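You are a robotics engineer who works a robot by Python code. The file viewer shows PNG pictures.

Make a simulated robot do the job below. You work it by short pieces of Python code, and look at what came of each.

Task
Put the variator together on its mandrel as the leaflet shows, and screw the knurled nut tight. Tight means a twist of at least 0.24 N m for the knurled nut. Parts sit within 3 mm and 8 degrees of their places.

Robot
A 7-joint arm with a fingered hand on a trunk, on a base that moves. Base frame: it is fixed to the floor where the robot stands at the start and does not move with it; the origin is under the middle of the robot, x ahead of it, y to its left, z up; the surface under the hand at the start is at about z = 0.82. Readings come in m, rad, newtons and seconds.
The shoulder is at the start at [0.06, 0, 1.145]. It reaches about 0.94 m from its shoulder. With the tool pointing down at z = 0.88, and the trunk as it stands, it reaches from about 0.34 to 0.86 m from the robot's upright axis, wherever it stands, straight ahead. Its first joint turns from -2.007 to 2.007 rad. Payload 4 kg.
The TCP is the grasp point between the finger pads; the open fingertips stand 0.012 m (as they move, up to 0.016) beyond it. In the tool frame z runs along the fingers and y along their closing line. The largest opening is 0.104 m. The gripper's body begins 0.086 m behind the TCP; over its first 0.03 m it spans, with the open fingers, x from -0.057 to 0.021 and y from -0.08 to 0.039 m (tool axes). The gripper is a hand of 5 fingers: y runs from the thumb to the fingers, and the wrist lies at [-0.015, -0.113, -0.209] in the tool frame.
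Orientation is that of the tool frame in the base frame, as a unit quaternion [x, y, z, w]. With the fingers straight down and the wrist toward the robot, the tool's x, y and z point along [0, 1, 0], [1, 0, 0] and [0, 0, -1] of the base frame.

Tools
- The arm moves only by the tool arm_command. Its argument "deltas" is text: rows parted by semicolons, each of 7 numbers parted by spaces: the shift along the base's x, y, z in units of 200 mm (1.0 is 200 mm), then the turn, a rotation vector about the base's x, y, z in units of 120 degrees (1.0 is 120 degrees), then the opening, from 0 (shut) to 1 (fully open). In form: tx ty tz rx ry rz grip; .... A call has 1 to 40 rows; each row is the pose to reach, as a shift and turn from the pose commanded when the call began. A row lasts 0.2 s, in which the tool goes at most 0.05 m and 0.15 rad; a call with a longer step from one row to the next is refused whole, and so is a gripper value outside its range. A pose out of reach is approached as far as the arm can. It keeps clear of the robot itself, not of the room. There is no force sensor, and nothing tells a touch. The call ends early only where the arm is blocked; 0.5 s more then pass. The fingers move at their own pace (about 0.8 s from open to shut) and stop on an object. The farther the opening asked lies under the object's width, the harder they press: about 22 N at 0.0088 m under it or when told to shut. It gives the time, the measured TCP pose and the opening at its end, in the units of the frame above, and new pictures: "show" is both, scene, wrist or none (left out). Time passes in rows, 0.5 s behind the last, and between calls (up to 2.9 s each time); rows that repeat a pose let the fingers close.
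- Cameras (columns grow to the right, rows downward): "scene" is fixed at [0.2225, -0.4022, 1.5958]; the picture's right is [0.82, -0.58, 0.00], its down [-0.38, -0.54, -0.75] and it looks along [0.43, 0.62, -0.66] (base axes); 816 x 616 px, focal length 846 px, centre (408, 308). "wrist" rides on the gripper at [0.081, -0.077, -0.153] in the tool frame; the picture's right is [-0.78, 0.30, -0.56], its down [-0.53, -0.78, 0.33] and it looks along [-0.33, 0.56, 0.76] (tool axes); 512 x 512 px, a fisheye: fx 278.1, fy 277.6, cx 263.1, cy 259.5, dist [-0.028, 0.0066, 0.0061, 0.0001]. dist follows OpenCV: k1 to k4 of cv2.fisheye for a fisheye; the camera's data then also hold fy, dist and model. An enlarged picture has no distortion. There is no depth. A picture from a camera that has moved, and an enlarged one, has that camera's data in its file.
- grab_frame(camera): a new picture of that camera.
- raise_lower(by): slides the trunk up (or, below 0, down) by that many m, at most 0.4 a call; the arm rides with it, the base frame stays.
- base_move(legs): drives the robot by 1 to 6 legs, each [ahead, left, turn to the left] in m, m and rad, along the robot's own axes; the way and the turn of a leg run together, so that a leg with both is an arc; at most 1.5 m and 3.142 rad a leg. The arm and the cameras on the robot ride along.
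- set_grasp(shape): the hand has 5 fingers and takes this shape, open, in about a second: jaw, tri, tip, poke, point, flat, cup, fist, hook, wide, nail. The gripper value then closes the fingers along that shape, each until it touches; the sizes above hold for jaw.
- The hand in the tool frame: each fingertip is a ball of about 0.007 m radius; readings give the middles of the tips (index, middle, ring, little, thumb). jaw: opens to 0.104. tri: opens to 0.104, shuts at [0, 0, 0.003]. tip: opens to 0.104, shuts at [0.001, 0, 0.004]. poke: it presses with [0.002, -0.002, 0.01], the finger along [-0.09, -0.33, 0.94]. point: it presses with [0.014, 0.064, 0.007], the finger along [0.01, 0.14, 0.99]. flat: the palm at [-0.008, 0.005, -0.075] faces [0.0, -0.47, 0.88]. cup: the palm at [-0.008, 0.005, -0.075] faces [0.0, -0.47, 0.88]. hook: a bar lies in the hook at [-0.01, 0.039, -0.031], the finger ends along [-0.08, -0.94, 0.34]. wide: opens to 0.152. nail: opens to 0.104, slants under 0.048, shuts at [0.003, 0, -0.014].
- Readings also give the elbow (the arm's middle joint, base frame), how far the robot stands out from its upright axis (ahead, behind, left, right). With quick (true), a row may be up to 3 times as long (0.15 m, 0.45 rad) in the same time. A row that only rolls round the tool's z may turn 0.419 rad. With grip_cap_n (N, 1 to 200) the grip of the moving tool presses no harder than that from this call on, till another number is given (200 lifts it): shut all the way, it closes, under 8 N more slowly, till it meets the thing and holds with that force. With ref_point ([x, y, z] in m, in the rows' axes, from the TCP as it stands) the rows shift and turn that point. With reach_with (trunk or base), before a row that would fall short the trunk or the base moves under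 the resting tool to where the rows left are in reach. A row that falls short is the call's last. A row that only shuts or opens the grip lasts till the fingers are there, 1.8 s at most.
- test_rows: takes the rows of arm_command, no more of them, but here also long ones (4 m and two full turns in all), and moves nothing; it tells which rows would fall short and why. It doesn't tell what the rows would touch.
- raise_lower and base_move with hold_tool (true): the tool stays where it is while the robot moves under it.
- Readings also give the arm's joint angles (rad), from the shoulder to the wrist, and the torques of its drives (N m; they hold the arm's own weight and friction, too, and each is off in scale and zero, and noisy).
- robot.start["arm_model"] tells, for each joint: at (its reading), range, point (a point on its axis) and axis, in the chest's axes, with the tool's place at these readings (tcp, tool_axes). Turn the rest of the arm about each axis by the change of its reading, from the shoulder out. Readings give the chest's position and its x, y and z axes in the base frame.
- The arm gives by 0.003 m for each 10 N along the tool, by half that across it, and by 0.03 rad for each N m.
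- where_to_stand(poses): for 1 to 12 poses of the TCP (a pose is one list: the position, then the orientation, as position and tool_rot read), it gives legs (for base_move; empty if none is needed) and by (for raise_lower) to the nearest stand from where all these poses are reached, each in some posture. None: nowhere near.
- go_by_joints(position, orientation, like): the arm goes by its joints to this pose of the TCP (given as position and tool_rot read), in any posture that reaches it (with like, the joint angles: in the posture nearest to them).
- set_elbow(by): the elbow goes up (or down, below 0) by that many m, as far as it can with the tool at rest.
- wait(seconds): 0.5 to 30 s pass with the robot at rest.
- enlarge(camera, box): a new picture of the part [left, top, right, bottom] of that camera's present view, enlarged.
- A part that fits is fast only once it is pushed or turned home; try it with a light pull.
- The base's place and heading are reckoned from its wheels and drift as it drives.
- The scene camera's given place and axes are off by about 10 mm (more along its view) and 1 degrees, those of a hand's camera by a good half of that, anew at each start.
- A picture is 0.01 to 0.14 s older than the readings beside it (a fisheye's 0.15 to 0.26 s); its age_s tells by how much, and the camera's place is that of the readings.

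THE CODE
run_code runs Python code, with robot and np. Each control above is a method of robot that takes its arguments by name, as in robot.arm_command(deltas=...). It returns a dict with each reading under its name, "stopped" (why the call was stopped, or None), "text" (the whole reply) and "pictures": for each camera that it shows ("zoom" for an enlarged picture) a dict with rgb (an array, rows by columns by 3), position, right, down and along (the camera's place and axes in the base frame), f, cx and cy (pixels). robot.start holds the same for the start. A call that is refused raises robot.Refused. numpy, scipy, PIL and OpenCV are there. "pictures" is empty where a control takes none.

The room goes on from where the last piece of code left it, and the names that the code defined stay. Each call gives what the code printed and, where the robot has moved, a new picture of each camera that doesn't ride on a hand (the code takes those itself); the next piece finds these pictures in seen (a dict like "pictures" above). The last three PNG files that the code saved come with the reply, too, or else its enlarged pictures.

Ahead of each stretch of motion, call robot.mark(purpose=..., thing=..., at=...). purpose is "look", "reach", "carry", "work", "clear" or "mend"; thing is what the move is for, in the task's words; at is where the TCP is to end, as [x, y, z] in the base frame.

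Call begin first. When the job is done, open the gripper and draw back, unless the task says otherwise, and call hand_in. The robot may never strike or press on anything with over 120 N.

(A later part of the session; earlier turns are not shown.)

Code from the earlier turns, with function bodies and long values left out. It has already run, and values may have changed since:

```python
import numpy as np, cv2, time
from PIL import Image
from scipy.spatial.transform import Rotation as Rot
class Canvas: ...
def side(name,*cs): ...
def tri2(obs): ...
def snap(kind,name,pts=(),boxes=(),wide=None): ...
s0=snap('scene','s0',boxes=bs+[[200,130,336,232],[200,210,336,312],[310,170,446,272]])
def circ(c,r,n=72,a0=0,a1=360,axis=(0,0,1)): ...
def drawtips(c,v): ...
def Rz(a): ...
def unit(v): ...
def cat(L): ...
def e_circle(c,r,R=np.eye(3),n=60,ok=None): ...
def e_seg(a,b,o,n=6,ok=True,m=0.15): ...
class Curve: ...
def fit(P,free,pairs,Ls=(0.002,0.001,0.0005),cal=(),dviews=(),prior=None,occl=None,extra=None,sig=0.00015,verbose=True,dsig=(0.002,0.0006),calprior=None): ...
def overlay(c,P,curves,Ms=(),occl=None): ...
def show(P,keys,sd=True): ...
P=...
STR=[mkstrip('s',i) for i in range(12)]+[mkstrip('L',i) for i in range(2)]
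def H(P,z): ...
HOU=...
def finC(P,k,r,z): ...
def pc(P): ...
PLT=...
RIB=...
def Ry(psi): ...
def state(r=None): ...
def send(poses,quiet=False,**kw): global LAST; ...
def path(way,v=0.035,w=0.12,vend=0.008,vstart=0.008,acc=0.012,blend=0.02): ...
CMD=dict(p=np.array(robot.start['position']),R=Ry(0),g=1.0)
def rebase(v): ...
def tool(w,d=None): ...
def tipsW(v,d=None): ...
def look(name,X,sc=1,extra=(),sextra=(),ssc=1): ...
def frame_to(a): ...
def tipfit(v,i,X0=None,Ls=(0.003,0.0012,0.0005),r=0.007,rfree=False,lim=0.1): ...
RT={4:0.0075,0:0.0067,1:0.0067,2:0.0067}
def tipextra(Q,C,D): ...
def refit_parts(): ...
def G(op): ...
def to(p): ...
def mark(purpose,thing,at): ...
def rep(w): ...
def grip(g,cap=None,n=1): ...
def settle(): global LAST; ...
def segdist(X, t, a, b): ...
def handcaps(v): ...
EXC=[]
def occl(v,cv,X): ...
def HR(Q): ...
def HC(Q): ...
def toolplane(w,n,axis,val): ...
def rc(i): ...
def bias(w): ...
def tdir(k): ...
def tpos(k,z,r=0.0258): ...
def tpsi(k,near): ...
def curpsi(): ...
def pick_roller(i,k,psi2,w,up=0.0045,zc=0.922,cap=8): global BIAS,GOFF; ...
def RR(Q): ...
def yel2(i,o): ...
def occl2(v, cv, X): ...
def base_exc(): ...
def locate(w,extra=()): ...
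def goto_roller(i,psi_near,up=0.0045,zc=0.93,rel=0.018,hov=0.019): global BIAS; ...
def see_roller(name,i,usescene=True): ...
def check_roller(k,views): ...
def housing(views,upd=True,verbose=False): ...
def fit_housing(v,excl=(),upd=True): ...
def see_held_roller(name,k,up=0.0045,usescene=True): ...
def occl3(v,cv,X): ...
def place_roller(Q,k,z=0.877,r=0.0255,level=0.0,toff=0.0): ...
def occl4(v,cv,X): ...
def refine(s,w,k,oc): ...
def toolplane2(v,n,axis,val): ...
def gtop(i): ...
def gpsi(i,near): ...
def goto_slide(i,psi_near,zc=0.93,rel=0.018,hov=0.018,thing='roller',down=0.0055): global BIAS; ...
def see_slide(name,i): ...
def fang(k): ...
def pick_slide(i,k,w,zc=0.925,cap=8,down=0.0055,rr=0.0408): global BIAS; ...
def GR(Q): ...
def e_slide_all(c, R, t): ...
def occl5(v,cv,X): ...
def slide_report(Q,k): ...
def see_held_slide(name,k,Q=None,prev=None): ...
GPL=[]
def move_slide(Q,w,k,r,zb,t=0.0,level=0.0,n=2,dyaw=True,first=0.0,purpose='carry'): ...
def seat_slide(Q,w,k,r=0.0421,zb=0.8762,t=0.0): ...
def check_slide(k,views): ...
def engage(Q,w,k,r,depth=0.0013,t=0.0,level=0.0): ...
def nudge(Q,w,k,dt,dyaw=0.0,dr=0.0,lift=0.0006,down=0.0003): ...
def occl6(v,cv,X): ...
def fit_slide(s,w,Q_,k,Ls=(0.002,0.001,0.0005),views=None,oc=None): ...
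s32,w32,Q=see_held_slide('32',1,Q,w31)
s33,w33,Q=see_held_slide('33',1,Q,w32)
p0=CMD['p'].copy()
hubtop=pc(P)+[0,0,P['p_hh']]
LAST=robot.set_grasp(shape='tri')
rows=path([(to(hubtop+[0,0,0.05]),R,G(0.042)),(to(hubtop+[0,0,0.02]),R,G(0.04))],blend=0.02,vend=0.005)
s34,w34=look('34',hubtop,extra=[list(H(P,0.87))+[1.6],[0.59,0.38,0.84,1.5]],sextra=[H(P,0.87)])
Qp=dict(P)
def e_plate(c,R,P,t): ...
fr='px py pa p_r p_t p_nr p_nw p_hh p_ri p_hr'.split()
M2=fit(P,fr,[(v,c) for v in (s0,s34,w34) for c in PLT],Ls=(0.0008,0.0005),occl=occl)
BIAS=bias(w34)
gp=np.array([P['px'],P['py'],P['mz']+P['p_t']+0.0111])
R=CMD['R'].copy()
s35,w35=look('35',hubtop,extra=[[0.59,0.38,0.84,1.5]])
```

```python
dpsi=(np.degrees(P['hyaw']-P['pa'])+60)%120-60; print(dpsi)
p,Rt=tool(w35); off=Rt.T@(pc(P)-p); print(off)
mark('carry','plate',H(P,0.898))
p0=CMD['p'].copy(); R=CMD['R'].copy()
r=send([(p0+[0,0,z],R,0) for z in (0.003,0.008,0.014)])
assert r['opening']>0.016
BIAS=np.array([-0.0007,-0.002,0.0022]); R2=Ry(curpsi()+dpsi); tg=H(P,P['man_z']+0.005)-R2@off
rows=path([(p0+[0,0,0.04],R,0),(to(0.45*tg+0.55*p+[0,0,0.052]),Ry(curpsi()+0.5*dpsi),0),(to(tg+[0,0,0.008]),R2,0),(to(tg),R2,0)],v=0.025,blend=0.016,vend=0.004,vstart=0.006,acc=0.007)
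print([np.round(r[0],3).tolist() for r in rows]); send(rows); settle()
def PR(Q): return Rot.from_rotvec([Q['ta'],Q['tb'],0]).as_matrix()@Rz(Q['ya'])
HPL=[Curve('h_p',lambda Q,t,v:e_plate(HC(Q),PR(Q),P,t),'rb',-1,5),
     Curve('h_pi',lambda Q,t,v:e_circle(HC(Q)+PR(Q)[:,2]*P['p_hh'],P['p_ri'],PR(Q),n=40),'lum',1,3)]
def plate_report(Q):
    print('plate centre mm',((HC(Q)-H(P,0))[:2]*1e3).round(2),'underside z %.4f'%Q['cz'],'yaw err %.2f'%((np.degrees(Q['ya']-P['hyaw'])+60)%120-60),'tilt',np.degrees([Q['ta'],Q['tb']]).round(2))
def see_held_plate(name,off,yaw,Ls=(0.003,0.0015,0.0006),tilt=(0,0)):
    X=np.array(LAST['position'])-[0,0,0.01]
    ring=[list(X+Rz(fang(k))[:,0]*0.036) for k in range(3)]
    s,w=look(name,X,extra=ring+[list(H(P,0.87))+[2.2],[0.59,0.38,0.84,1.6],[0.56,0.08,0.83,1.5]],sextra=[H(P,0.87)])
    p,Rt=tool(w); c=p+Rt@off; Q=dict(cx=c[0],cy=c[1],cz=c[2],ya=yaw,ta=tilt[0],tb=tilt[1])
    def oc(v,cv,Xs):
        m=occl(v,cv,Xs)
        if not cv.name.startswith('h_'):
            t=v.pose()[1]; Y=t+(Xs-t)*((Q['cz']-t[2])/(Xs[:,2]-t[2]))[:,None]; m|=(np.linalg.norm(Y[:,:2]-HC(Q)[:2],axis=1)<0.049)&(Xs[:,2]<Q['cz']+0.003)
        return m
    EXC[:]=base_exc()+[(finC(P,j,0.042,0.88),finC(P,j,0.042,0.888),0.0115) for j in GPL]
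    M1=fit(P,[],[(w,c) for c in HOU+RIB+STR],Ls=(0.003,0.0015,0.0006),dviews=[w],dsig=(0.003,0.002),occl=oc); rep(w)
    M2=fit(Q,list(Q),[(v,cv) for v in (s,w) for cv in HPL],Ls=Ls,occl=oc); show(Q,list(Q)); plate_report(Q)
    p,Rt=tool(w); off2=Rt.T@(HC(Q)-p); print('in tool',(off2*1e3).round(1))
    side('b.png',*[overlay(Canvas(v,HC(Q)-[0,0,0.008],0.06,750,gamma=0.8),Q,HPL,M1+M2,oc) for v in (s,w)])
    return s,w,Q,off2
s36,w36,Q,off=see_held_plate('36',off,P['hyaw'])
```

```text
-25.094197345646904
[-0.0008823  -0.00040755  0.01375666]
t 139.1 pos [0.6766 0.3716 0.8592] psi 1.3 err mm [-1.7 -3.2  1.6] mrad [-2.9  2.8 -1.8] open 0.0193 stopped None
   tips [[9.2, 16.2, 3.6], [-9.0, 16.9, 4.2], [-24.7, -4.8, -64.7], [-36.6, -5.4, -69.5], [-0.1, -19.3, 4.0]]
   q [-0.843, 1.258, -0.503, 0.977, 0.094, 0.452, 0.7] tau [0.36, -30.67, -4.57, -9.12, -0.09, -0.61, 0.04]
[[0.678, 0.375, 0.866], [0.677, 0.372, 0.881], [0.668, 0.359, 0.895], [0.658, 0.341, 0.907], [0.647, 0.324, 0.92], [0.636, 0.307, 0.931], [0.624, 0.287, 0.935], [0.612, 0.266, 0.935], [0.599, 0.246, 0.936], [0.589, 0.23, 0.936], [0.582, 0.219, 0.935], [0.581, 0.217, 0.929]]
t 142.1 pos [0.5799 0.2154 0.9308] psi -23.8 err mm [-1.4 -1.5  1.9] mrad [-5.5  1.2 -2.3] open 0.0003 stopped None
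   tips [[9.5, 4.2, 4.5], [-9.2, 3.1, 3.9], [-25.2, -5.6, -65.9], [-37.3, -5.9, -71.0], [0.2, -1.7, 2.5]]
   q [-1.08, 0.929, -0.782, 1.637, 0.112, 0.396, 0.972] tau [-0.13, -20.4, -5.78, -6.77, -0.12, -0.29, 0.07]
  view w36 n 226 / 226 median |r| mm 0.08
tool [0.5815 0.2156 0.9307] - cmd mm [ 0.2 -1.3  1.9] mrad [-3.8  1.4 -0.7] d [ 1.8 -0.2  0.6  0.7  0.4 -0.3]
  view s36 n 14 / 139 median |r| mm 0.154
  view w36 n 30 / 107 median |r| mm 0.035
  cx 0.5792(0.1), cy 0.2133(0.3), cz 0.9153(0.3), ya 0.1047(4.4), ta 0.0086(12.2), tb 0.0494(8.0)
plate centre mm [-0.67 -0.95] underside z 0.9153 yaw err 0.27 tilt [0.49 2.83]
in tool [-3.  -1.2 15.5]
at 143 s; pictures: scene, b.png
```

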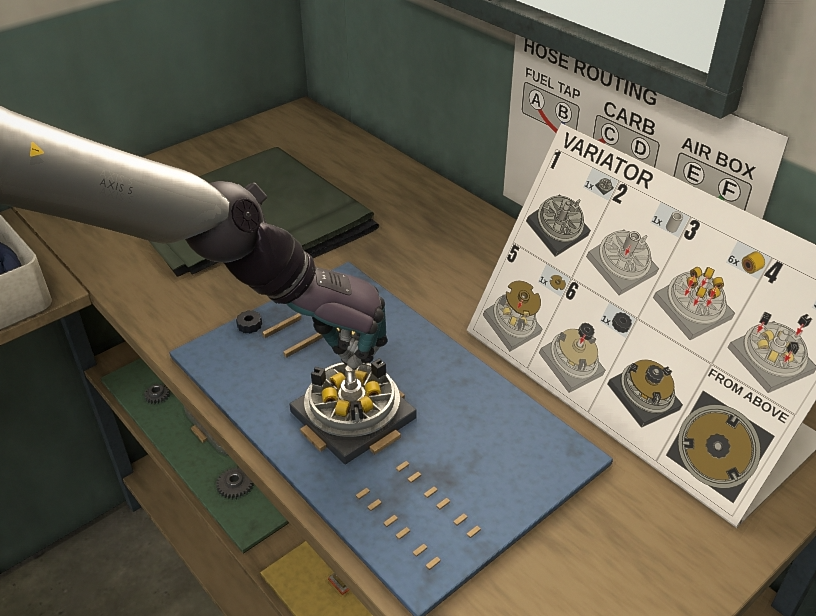

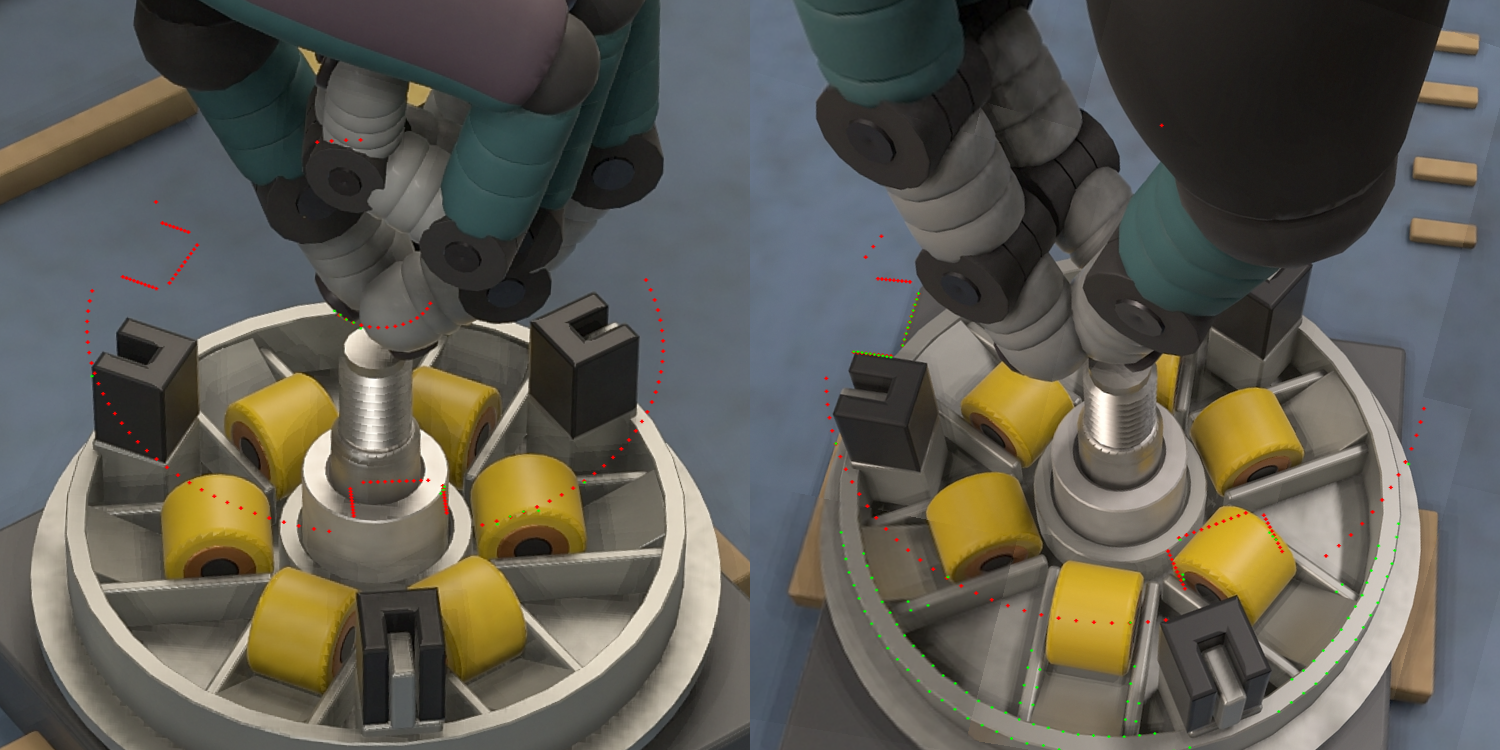

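```python
Image.fromarray(w36.raw).resize((900,900),Image.LANCZOS).save('a.png')
w37=snap('wrist','w37',pts=[[0.675,0.37,0.835,1.0],[0.675,0.37,0.835,2.0]]); rebase(w37); w37.d=w36.d.copy(); w37.cmd=w36.cmd
overlay(Canvas(w37,pc(P),0.09,900,'top'),P,PLT).save('b.png')
```

```text
at 143 s; pictures: a.png, b.png
```

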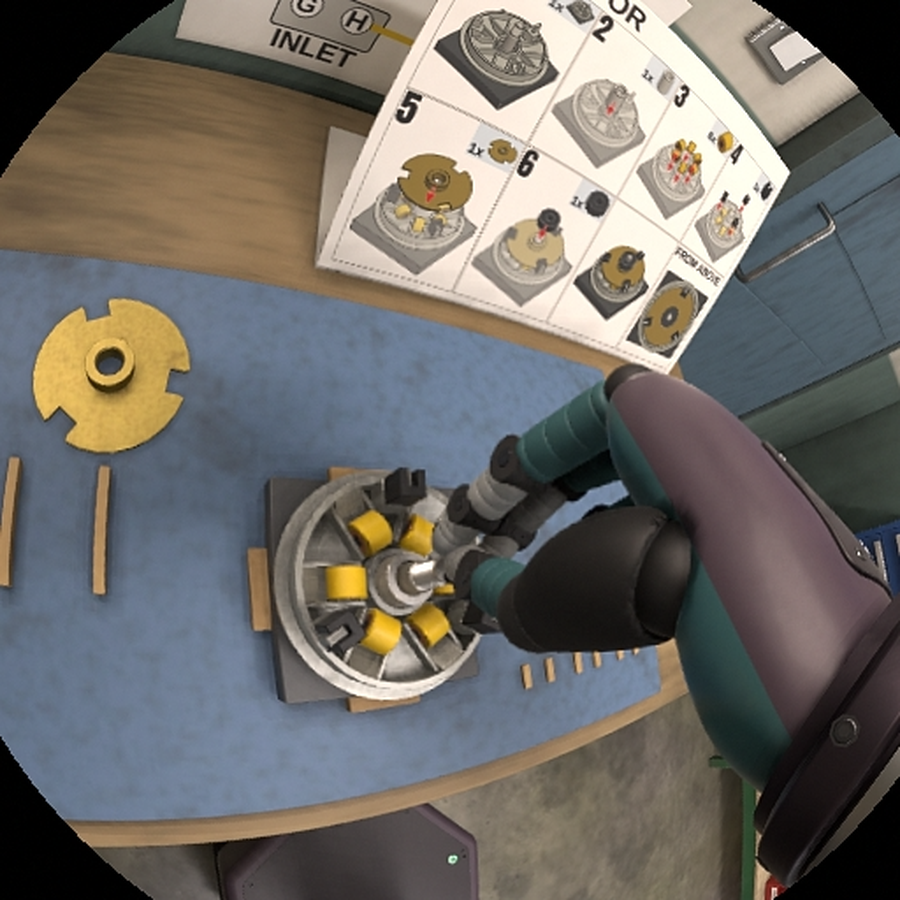

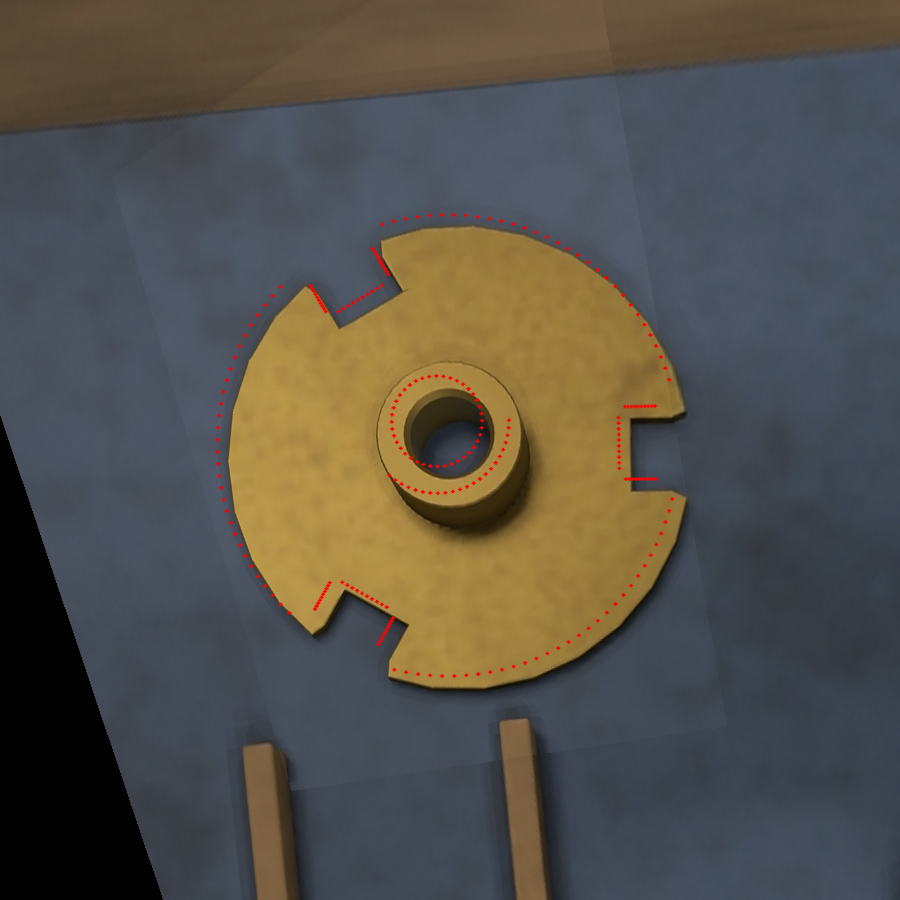

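```python
def tipfit2(v,i,X0,r,dirw,lim=0.1,Ls=(0.0015,0.0006),ch='sat',pol=1):
    t=v.pose()[1]; F=frame_to(X0-t); dr=unit(dirw-F[:,2]*(dirw@F[:,2]))
    cv=Curve('tip',lambda Q,t,v:e_circle(X0+Q['a']*F[:,0]+Q['b']*F[:,1],Q['r'],F,60,ok=lambda X,o:o@dr>lim),ch,pol,3)
    Qq=dict(a=0.,b=0.,r=r); Ms=fit(Qq,['a','b'],[(v,cv)],Ls=Ls,verbose=False); X=X0+Qq['a']*F[:,0]+Qq['b']*F[:,1]
    return v.proj(X),overlay(Canvas(v,X0,0.016,480,gamma=0.65),Qq,[cv],Ms)
Rt=tool(w35)[1]; cs_=[]; W35=tipsW(w35)
for i in (4,1):
    dirw=Rt@np.array([0,0.6 if i==4 else -0.6,0.8]); o=[tipfit2(v,i,W35[i],RT[i],dirw) for v in (s35,w35)]; cs_.append(np.concatenate([a[1].im for a in o],1))
    X,e=tri2([(s35,o[0][0]),(w35,o[1][0])]); print(i,X.round(4),e,'reading',W35[i].round(4),'above hub top mm',round((X[2]-P['mz']-P['p_hh'])*1e3,2),'radius',np.linalg.norm((X-pc(P))[:2]).round(4))
Image.fromarray(np.concatenate(cs_)).save('a.png')
c=Canvas(s0,pc(P)+[-0.01,-0.02,0.004],0.03,1000,gamma=0.7)
for z,r in ((0,P['p_r']),(0.002,P['p_r']),(0.002,0.014),(0.0107,0.014)): c.line(circ(pc(P)+[0,0,z],r,200),(255,0,0))
c.save('b.png')
```

```text
4 [0.6577 0.3728 0.8429] [0.00043, 0.00043] reading [0.6586 0.3728 0.8423] above hub top mm -0.16 radius 0.0198
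1 [0.6948 0.364  0.8433] [0.00054, 0.00054] reading [0.6951 0.3639 0.8435] above hub top mm 0.24 radius 0.0193
at 143 s; pictures: a.png, b.png
```

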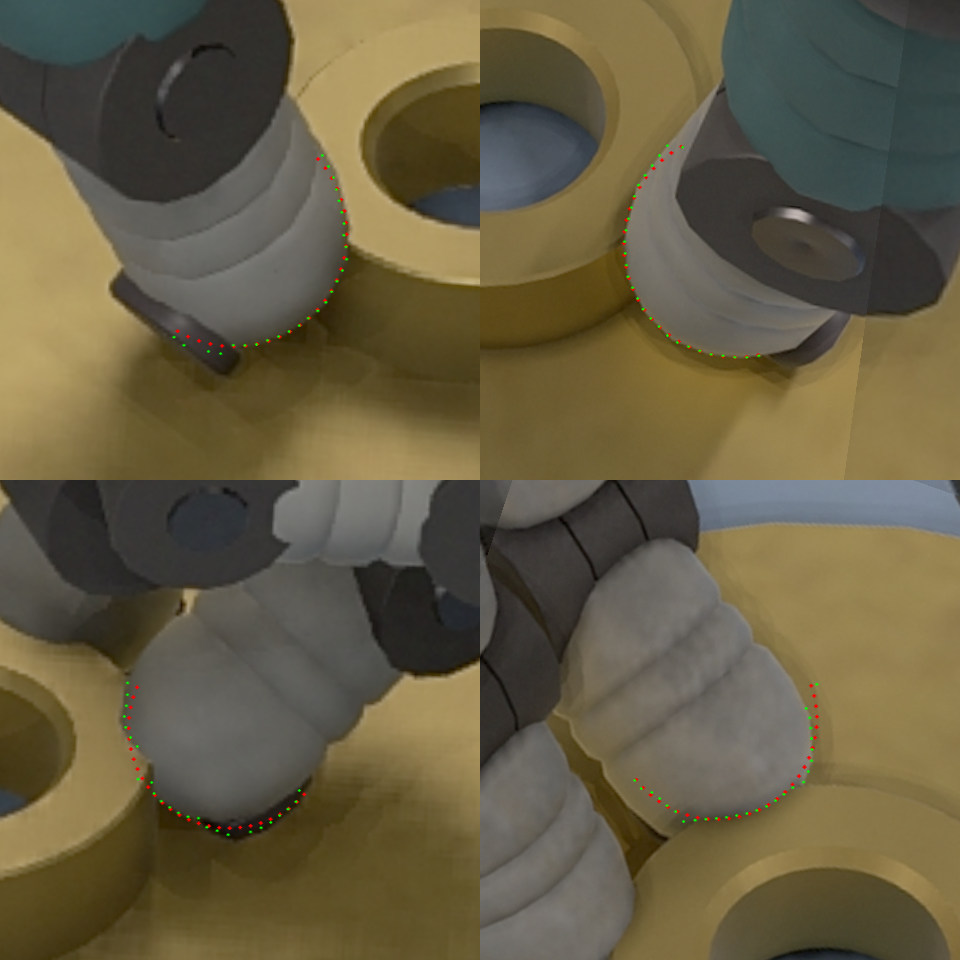

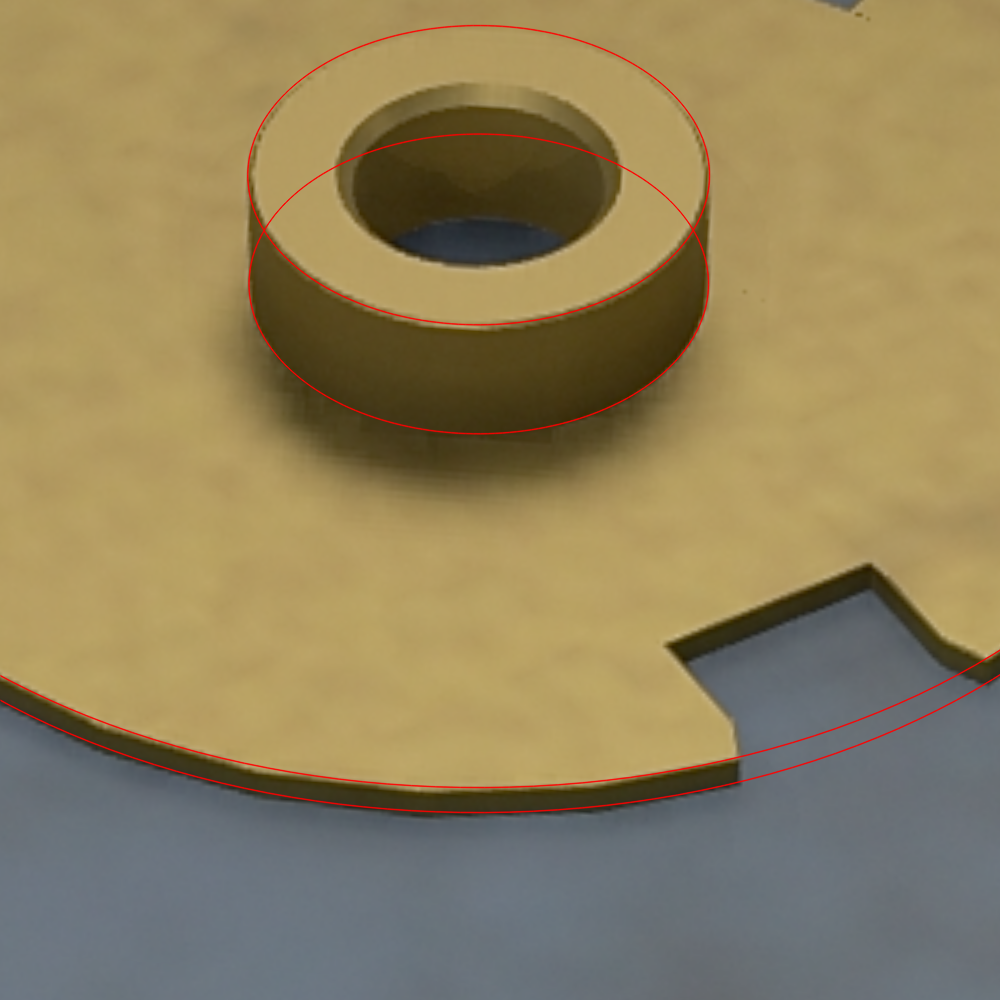

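```python
P['px']-=0.0025; P['py']-=0.0025; EXC[:]=[]
fit(P,['px','py','pa'],[(w37,c) for c in PLT],Ls=(0.0015,0.0006),occl=occl); show(P,['px','py','pa'])
hubtop=pc(P)+[0,0,P['p_hh']]
dpsi=(np.degrees(P['hyaw']-P['pa'])+60)%120-60; print(dpsi)
psi=-24.3-dpsi; Rg=Ry(psi); Rg=Rot.from_rotvec(np.radians(2.0)*Rg[:,0]).as_matrix()@Rg; print('y axis',Rg[:,1])
assert Rg[2,1]<0
mark('mend','plate',hubtop+[0,0,0.002])
BIAS=np.array([-0.0008,-0.0023,0.0017]); p0=CMD['p'].copy()
rows=path([(p0+[0.015,0.025,0.004],CMD['R'],G(0.015)),(to(hubtop+[0,0,0.055]),Rg,G(0.04)),(to(hubtop+[0,0,0.02]),Rg,G(0.038))],blend=0.018,vend=0.005)
print([np.round(r[0],3).tolist() for r in rows]); send(rows); settle()
s38,w38=look('38',hubtop,extra=[list(H(P,0.87))+[1.6],[0.59,0.38,0.84,1.5]])
EXC[:]=base_exc()+[(finC(P,j,0.042,0.88),finC(P,j,0.042,0.888),0.0115) for j in GPL]
Ms=fit(P,[],[(w38,c) for c in HOU+STR],Ls=(0.003,0.0015,0.0006),dviews=[w38],dsig=(0.002,0.0015),occl=occl); rep(w38)
fr=['px','py','pa']; M2=fit(P,fr,[(v,c) for v in (s38,w38) for c in PLT],Ls=(0.001,0.0005),occl=occl); show(P,fr)
side('b.png',*[overlay(drawtips(Canvas(v,hubtop+[0,0,0.01],0.06,750),v),P,PLT,M2,occl) for v in (s38,w38)])
```

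```text
view w37 n 246 / 246 median |r| mm 0.051
  px 0.6750(0.0), py 0.3701(0.0), pa -1.5542(1.2)
-25.22295250014767
y axis [ 0.99926117  0.01609805 -0.0348995 ]
[[0.587, 0.227, 0.93], [0.599, 0.246, 0.931], [0.614, 0.271, 0.925], [0.63, 0.297, 0.917], [0.646, 0.324, 0.91], [0.662, 0.35, 0.903], [0.675, 0.37, 0.89], [0.676, 0.372, 0.871], [0.676, 0.372, 0.861]]
t 144.9 pos [0.6741 0.3706 0.8645] psi 0.8 err mm [-1.7 -1.8  3.1] mrad [ 1.6  6.1 -2. ] open 0.037 stopped None
   tips [[8.4, 26.8, 3.8], [-9.0, 25.7, 3.9], [-25.2, -6.5, -55.0], [-35.5, -7.7, -61.8], [0.3, -27.1, 2.6]]
   q [-0.82, 1.243, -0.471, 0.962, 0.094, 0.497, 0.682] tau [-0.4, -28.19, -3.76, -8.05, 0.02, -0.69, 0.05]
  view w38 n 316 / 355 median |r| mm 0.077
tool [0.6751 0.3708 0.8637] - cmd mm [-0.7 -1.6  2.3] mrad [ 1.2  3.2 -1.9] d [-0.6 -0.8 -0.   0.4 -0.3 -0.3]
  view s38 n 222 / 234 median |r| mm 0.069
  view w38 n 164 / 182 median |r| mm 0.095
  px 0.6748(0.0), py 0.3703(0.0), pa -1.5517(1.1)
at 145 s; pictures: scene, b.png
```

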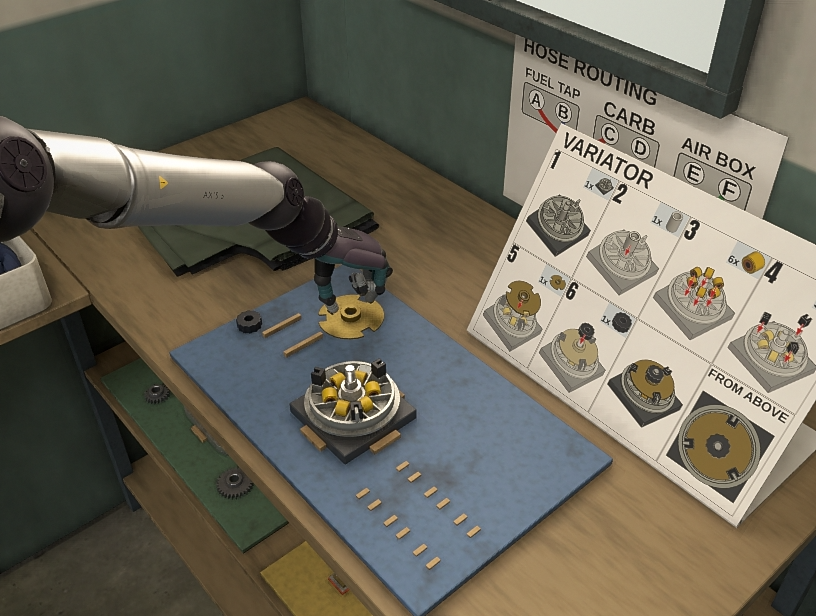

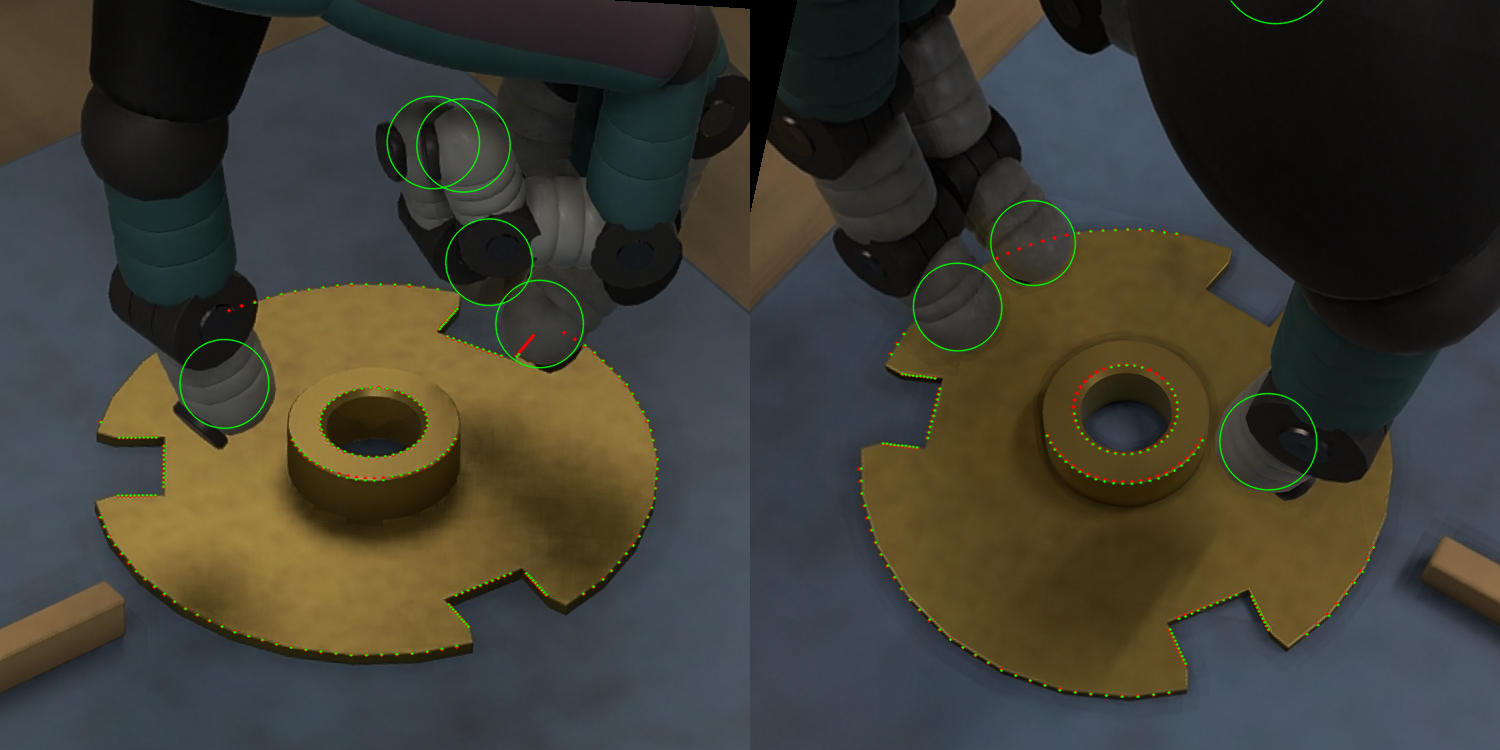

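```python
BIAS=bias(w38); BIAS[1]+=0.0002; R=CMD['R'].copy(); gp=np.array([P['px'],P['py'],0.8434])-R@np.array([0,-0.0005,0.0]); 
mark('mend','plate',gp)
send(path([(to(gp),R,G(0.034))],vend=0.003,vstart=0.006,acc=0.006)+[(to(gp),R,G(0.034))])
grip(0.0,9); settle(); state()
def tipheights(s,w,Qp):
    Rt=tool(w)[1]; Wt=tipsW(w)
    for i in (4,1):
        dirw=Rt@np.array([0,0.6 if i==4 else -0.6,0.8]); o=[tipfit2(v,i,Wt[i],RT[i],dirw) for v in (s,w)]
        X,e=tri2([(s,o[0][0]),(w,o[1][0])]); L=PR(Qp).T@(X-HC(Qp)); print(' tip',i,'above hub top mm %.2f radius %.2f'%((L[2]-P['p_hh'])*1e3,np.hypot(L[0],L[1])*1e3),e[0])
def see_plate_low(name,c,yaw):
    s,w=look(name,c+[0,0,0.008],extra=[[0.59,0.38,0.84,1.5]]); EXC[:]=[]
    fit(P,[],[(w,cv) for cv in STR],Ls=(0.002,0.001,0.0006),dviews=[w],dsig=(0.002,0.001),occl=occl); rep(w)
    Q=dict(cx=c[0],cy=c[1],cz=c[2],ya=yaw,ta=0.,tb=0.)
    M2=fit(Q,list(Q),[(v,cv) for v in (s,w) for cv in HPL],Ls=(0.003,0.0015,0.0006),occl=occl); show(Q,list(Q))
    p,Rt=tool(w); off=Rt.T@(HC(Q)-p); print('in tool',(off*1e3).round(2),'tilt',np.degrees([Q['ta'],Q['tb']]).round(2)); tipheights(s,w,Q)
    side('b.png',*[overlay(drawtips(Canvas(v,c+[0,0,0.008],0.05,750),v),Q,HPL,M2,occl) for v in (s,w)])
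    return s,w,Q,off
s39,w39,Q,off=see_plate_low('39',pc(P),P['pa'])
p0=CMD['p'].copy(); r=send([(p0+[0,0,z],R,0) for z in (0.003,0.007)]); settle(); state()
s40,w40,Q,off=see_plate_low('40',HC(Q)+[0,0,0.005],Q['ya'])
```

```text
t 146.5 pos [0.6768 0.3704 0.8461] psi 0.8 err mm [ 0.8 -1.3  5. ] mrad [ 4.5 -5.2 -2. ] open 0.034 stopped None
   tips [[8.1, 22.9, 4.0], [-9.1, 22.7, 4.1], [-25.2, -6.5, -55.0], [-35.5, -7.7, -61.8], [0.0, -25.6, 3.3]]
   q [-0.815, 1.279, -0.473, 0.948, 0.096, 0.469, 0.695] tau [0.08, -23.68, -2.98, -5.31, 0.01, -0.08, 0.03]
t 147.5 pos [0.6781 0.371  0.846 ] psi 0.8 err mm [ 2.1 -0.7  4.9] mrad [ 5.9 -3.7 -2.1] open 0.0216 stopped None
   tips [[9.0, 15.8, 4.0], [-9.0, 13.9, 4.3], [-25.2, -6.5, -55.0], [-35.5, -7.7, -61.8], [0.0, -25.6, 3.3]]
   q [-0.815, 1.279, -0.475, 0.948, 0.096, 0.468, 0.695] tau [-0.5, -23.43, -1.64, -5.26, 0.14, 0.49, 0.0]
t 148.0 pos [0.6779 0.3707 0.8461] psi 0.8 err mm [ 1.9 -1.   5. ] mrad [ 7.4 -5.1 -2.1] open 0.0184 stopped None
   tips [[8.8, 14.1, 4.3], [-8.4, 13.5, 4.2], [-24.8, -6.7, -56.7], [-36.9, -8.0, -62.7], [-0.2, -23.6, 2.9]]
   q [-0.815, 1.279, -0.475, 0.948, 0.096, 0.468, 0.695] tau [-0.77, -24.71, -1.07, -5.45, 0.25, 0.22, -0.02]
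  view w39 n 120 / 120 median |r| mm 0.026
tool [0.6787 0.3689 0.8469] - cmd mm [ 2.7 -2.8  5.8] mrad [ 6.  -5.1 -2.8] d [-0.4  0.3 -0.1  0.4 -1.1  0.3]
  view s39 n 141 / 143 median |r| mm 0.057
  view w39 n 130 / 147 median |r| mm 0.121
  cx 0.6747(0.0), cy 0.3703(0.0), cz 0.8325(0.1), ya -1.5503(1.4), ta -0.0006(2.1), tb 0.0026(2.0)
in tool [ 1.31 -3.5  14.53] tilt [-0.03  0.15]
 tip 4 above hub top mm 1.23 radius 19.97 0.00038
 tip 1 above hub top mm -0.91 radius 20.16 0.00043
t 149.0 pos [0.6754 0.3704 0.8511] psi 0.8 err mm [-0.6 -1.3  3. ] mrad [ 1.6  3.3 -2. ] open 0.0159 stopped None
   tips [[9.4, 9.6, 2.9], [-9.1, 9.9, 3.2], [-25.0, -5.6, -64.3], [-37.5, -5.8, -70.3], [-0.2, -15.4, 1.7]]
   q [-0.813, 1.269, -0.471, 0.949, 0.096, 0.483, 0.688] tau [-0.81, -26.72, -2.65, -7.34, 0.16, -0.21, 0.01]
t 149.5 pos [0.6758 0.3692 0.853 ] psi 0.8 err mm [-0.2 -2.5  4.9] mrad [ 3.1 -0.9 -2. ] open 0.0128 stopped None
   tips [[8.4, 7.6, 3.0], [-9.5, 10.7, 3.8], [-25.3, -4.3, -64.2], [-37.4, -6.2, -69.3], [-0.2, -15.4, 1.7]]
   q [-0.815, 1.269, -0.471, 0.949, 0.096, 0.482, 0.688] tau [-1.2, -26.01, -2.22, -7.05, 0.25, -0.36, 0.11]
  view w40 n 120 / 120 median |r| mm 0.026
tool [0.6772 0.3691 0.8519] - cmd mm [ 1.2 -2.6  3.8] mrad [ 2.5 -0.6 -1.9] d [-0.3 -0.  -0.3  0.7  0.2 -0.7]
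  view s40 n 103 / 154 median |r| mm 0.141
  view w40 n 42 / 134 median |r| mm 0.109
  cx 0.6727(0.1), cy 0.3703(0.2), cz 0.8347(0.2), ya -1.5611(4.0), ta 0.0367(3.9), tb -0.0757(6.2)
in tool [ 1.2  -3.86 17.32] tilt [ 2.1  -4.34]
 tip 4 above hub top mm 5.69 radius 9.82 0.00016
 tip 1 above hub top mm 1.88 radius 18.05 4e-05
at 150 s; pictures: scene, b.png
```

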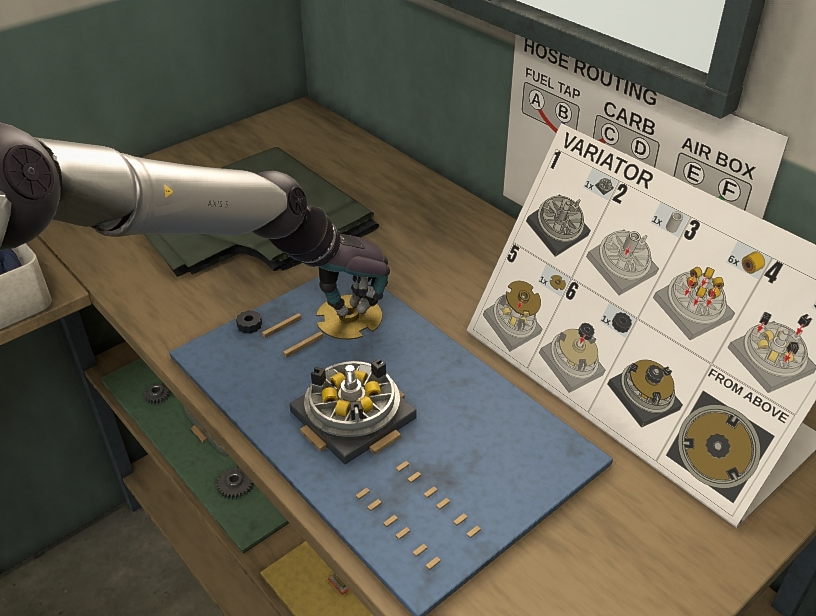

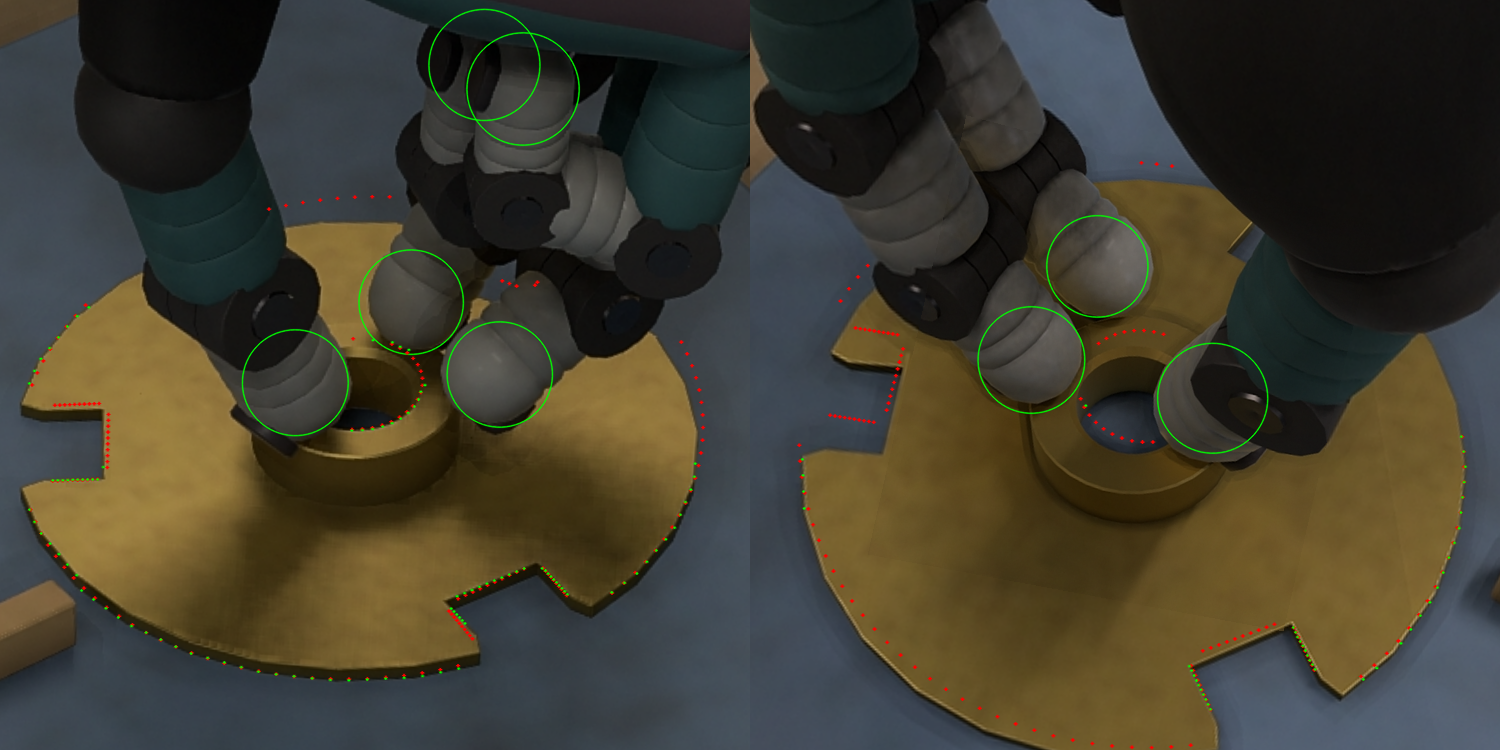

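```python
P['p_t']=0.0019
psi=curpsi(); Rg=Ry(psi); Rg=Rot.from_rotvec(np.radians(-3.0)*Rg[:,0]).as_matrix()@Rg; print('y axis',Rg[:,1])
mark('mend','plate',hubtop+[0,0,0.002]); p0=CMD['p'].copy(); Rm=Ry(psi)
send([(p0+[0,0,0.004],CMD['R'],G(0.012)),(p0+[-0.001,0,0.007],Rm,G(0.03)),(p0+[-0.002,0,0.007],Rg,G(0.037))]); settle(); state()
s41,w41=look('41',hubtop,extra=[list(H(P,0.87))+[1.6],[0.59,0.38,0.84,1.5]])
EXC[:]=base_exc()+[(finC(P,j,0.042,0.88),finC(P,j,0.042,0.888),0.0115) for j in GPL]
Ms=fit(P,[],[(w41,c) for c in HOU+STR],Ls=(0.003,0.0015,0.0006),dviews=[w41],dsig=(0.002,0.0015),occl=occl); rep(w41)
P['px']=0.6725; fr=['px','py','pa']; M2=fit(P,fr,[(v,c) for v in (s41,w41) for c in PLT],Ls=(0.003,0.0015,0.0005),occl=occl); show(P,fr)
Qp=dict(cx=P['px'],cy=P['py'],cz=P['mz'],ya=P['pa'],ta=0.,tb=0.); tipheights(s41,w41,Qp); print(tipsW(w41)[[0,1,4]].round(4))
hubtop=pc(P)+[0,0,P['p_hh']]
side('b.png',*[overlay(drawtips(Canvas(v,hubtop+[0,0,0.005],0.05,750),v),P,PLT,M2,occl) for v in (s41,w41)])
```

```text
y axis [0.99849997 0.01608579 0.05233596]
t 150.7 pos [0.6724 0.3703 0.8565] psi 0.9 err mm [-1.6 -1.4  1.4] mrad [-6.1  1.4 -0.7] open 0.0371 stopped None
   tips [[8.4, 26.0, 3.7], [-8.4, 26.2, 3.2], [-25.2, -6.1, -55.7], [-36.8, -8.2, -63.3], [-0.1, -27.5, 3.5]]
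   q [-0.895, 1.257, -0.557, 1.044, 0.079, 0.375, 0.766] tau [-0.03, -27.63, -4.79, -7.34, -0.11, -0.61, 0.05]
t 151.2 pos [0.6723 0.3701 0.8564] psi 0.9 err mm [-1.7 -1.6  1.3] mrad [-6.1  1.4 -0.7] open 0.0371 stopped None
   tips [[8.4, 26.0, 3.7], [-8.4, 26.2, 3.2], [-25.0, -6.4, -55.0], [-36.0, -7.7, -61.6], [-0.1, -27.5, 3.5]]
   q [-0.895, 1.257, -0.557, 1.044, 0.079, 0.377, 0.766] tau [0.13, -28.01, -4.52, -8.0, -0.06, -0.5, 0.08]
  view w41 n 280 / 317 median |r| mm 0.058
tool [0.6738 0.3699 0.8567] - cmd mm [-0.2 -1.8  1.6] mrad [-6.2  1.6 -2.3] d [-0.7  0.2 -0.7  1.   0.4  0.4]
  view s41 n 183 / 203 median |r| mm 0.058
  view w41 n 163 / 182 median |r| mm 0.05
  px 0.6725(0.0), py 0.3716(0.0), pa -1.5348(1.2)
 tip 4 above hub top mm 9.17 radius 24.67 3e-05
 tip 1 above hub top mm 11.17 radius 29.51 0.00023
[[0.6998 0.3786 0.8543]
 [0.7002 0.3618 0.8549]
 [0.6465 0.3694 0.8518]]
at 151 s; pictures: scene, b.png
```

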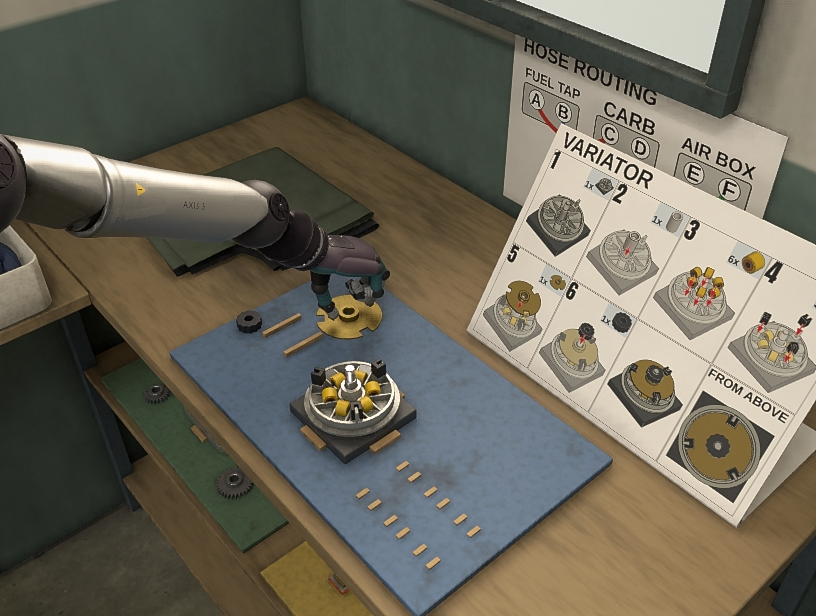

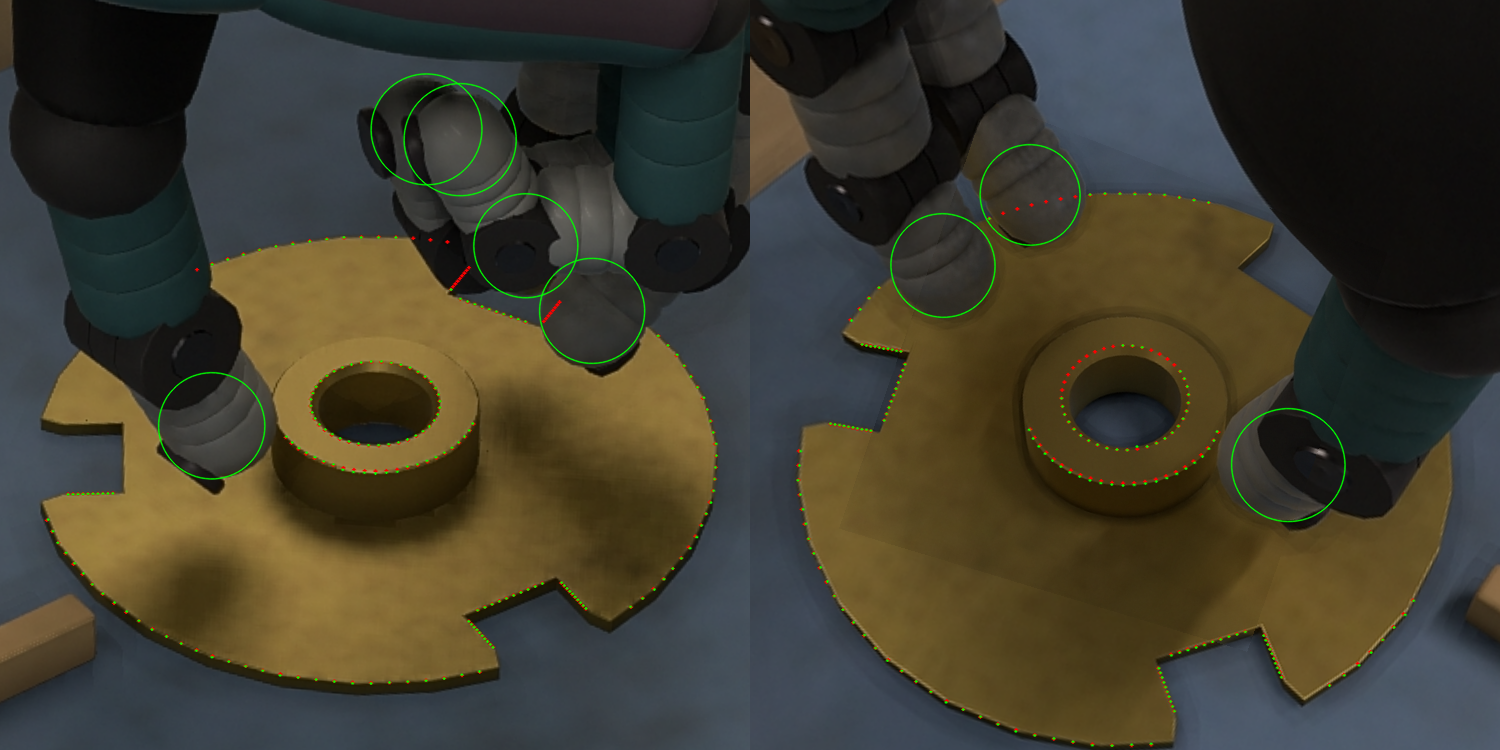

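```python
p,Rt=tool(w41); d=np.array([P['px']-p[0]-0.0003,P['py']-p[1],-0.0118]); p0=CMD['p'].copy(); R=CMD['R'].copy()
mark('mend','plate',p+d)
send([(p0+d*[1,1,0.35],R,G(0.034)),(p0+d*[1,1,0.75],R,G(0.033)),(p0+d,R,G(0.033))])
grip(0.0,6); LAST=robot.wait(seconds=1.5); state()
s42,w42,Q,off=see_plate_low('42',pc(P),P['pa'])
```

```text
t 152.3 pos [0.6715 0.3733 0.8462] psi 0.9 err mm [-0.9 -0.1  2.9] mrad [-3.2  1.4 -0.6] open 0.0343 stopped None
   tips [[9.5, 23.5, 3.9], [-9.6, 22.7, 3.4], [-25.0, -6.4, -55.0], [-36.0, -7.7, -61.6], [0.1, -21.7, 2.3]]
   q [-0.899, 1.281, -0.56, 1.033, 0.082, 0.368, 0.78] tau [0.07, -25.11, -2.78, -6.36, 0.12, -0.02, -0.04]
t 153.5 pos [0.6716 0.3721 0.8474] psi 0.9 err mm [-0.8 -1.3  4.1] mrad [-4.7  2.8 -0.7] open 0.0218 stopped None
   tips [[9.0, 16.9, 4.1], [-9.4, 18.2, 3.7], [-24.9, -7.1, -57.5], [-35.9, -8.4, -64.3], [-0.2, -19.1, 3.1]]
   q [-0.899, 1.279, -0.559, 1.031, 0.082, 0.372, 0.778] tau [0.49, -24.13, -4.38, -5.27, -0.05, -0.36, 0.09]
t 155.0 pos [0.6718 0.3722 0.8477] psi 0.8 err mm [-0.6 -1.2  4.4] mrad [-3.2  1.4 -2. ] open 0.0199 stopped None
   tips [[9.6, 16.4, 4.5], [-9.2, 17.0, 3.9], [-25.3, -5.0, -65.5], [-37.2, -5.4, -71.0], [-0.2, -19.1, 3.1]]
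   q [-0.899, 1.279, -0.559, 1.031, 0.082, 0.37, 0.778] tau [0.69, -24.14, -3.95, -5.4, -0.11, -0.18, -0.03]
  view w42 n 120 / 120 median |r| mm 0.029
tool [0.6721 0.3729 0.8474] - cmd mm [-0.3 -0.5  4.1] mrad [-3.6  1.6 -1.1] d [-0.2  0.1  0.4  0.2  0.6 -0.4]
  view s42 n 136 / 137 median |r| mm 0.052
  view w42 n 133 / 147 median |r| mm 0.061
  cx 0.6725(0.0), cy 0.3715(0.0), cz 0.8324(0.1), ya -1.5348(1.4), ta -0.0005(1.9), tb 0.0007(1.9)
in tool [-1.34 -0.38 14.98] tilt [-0.03  0.04]
 tip 4 above hub top mm 0.01 radius 19.09 5e-05
 tip 1 above hub top mm 1.49 radius 19.17 0.00011
at 155 s; pictures: scene, b.png
```

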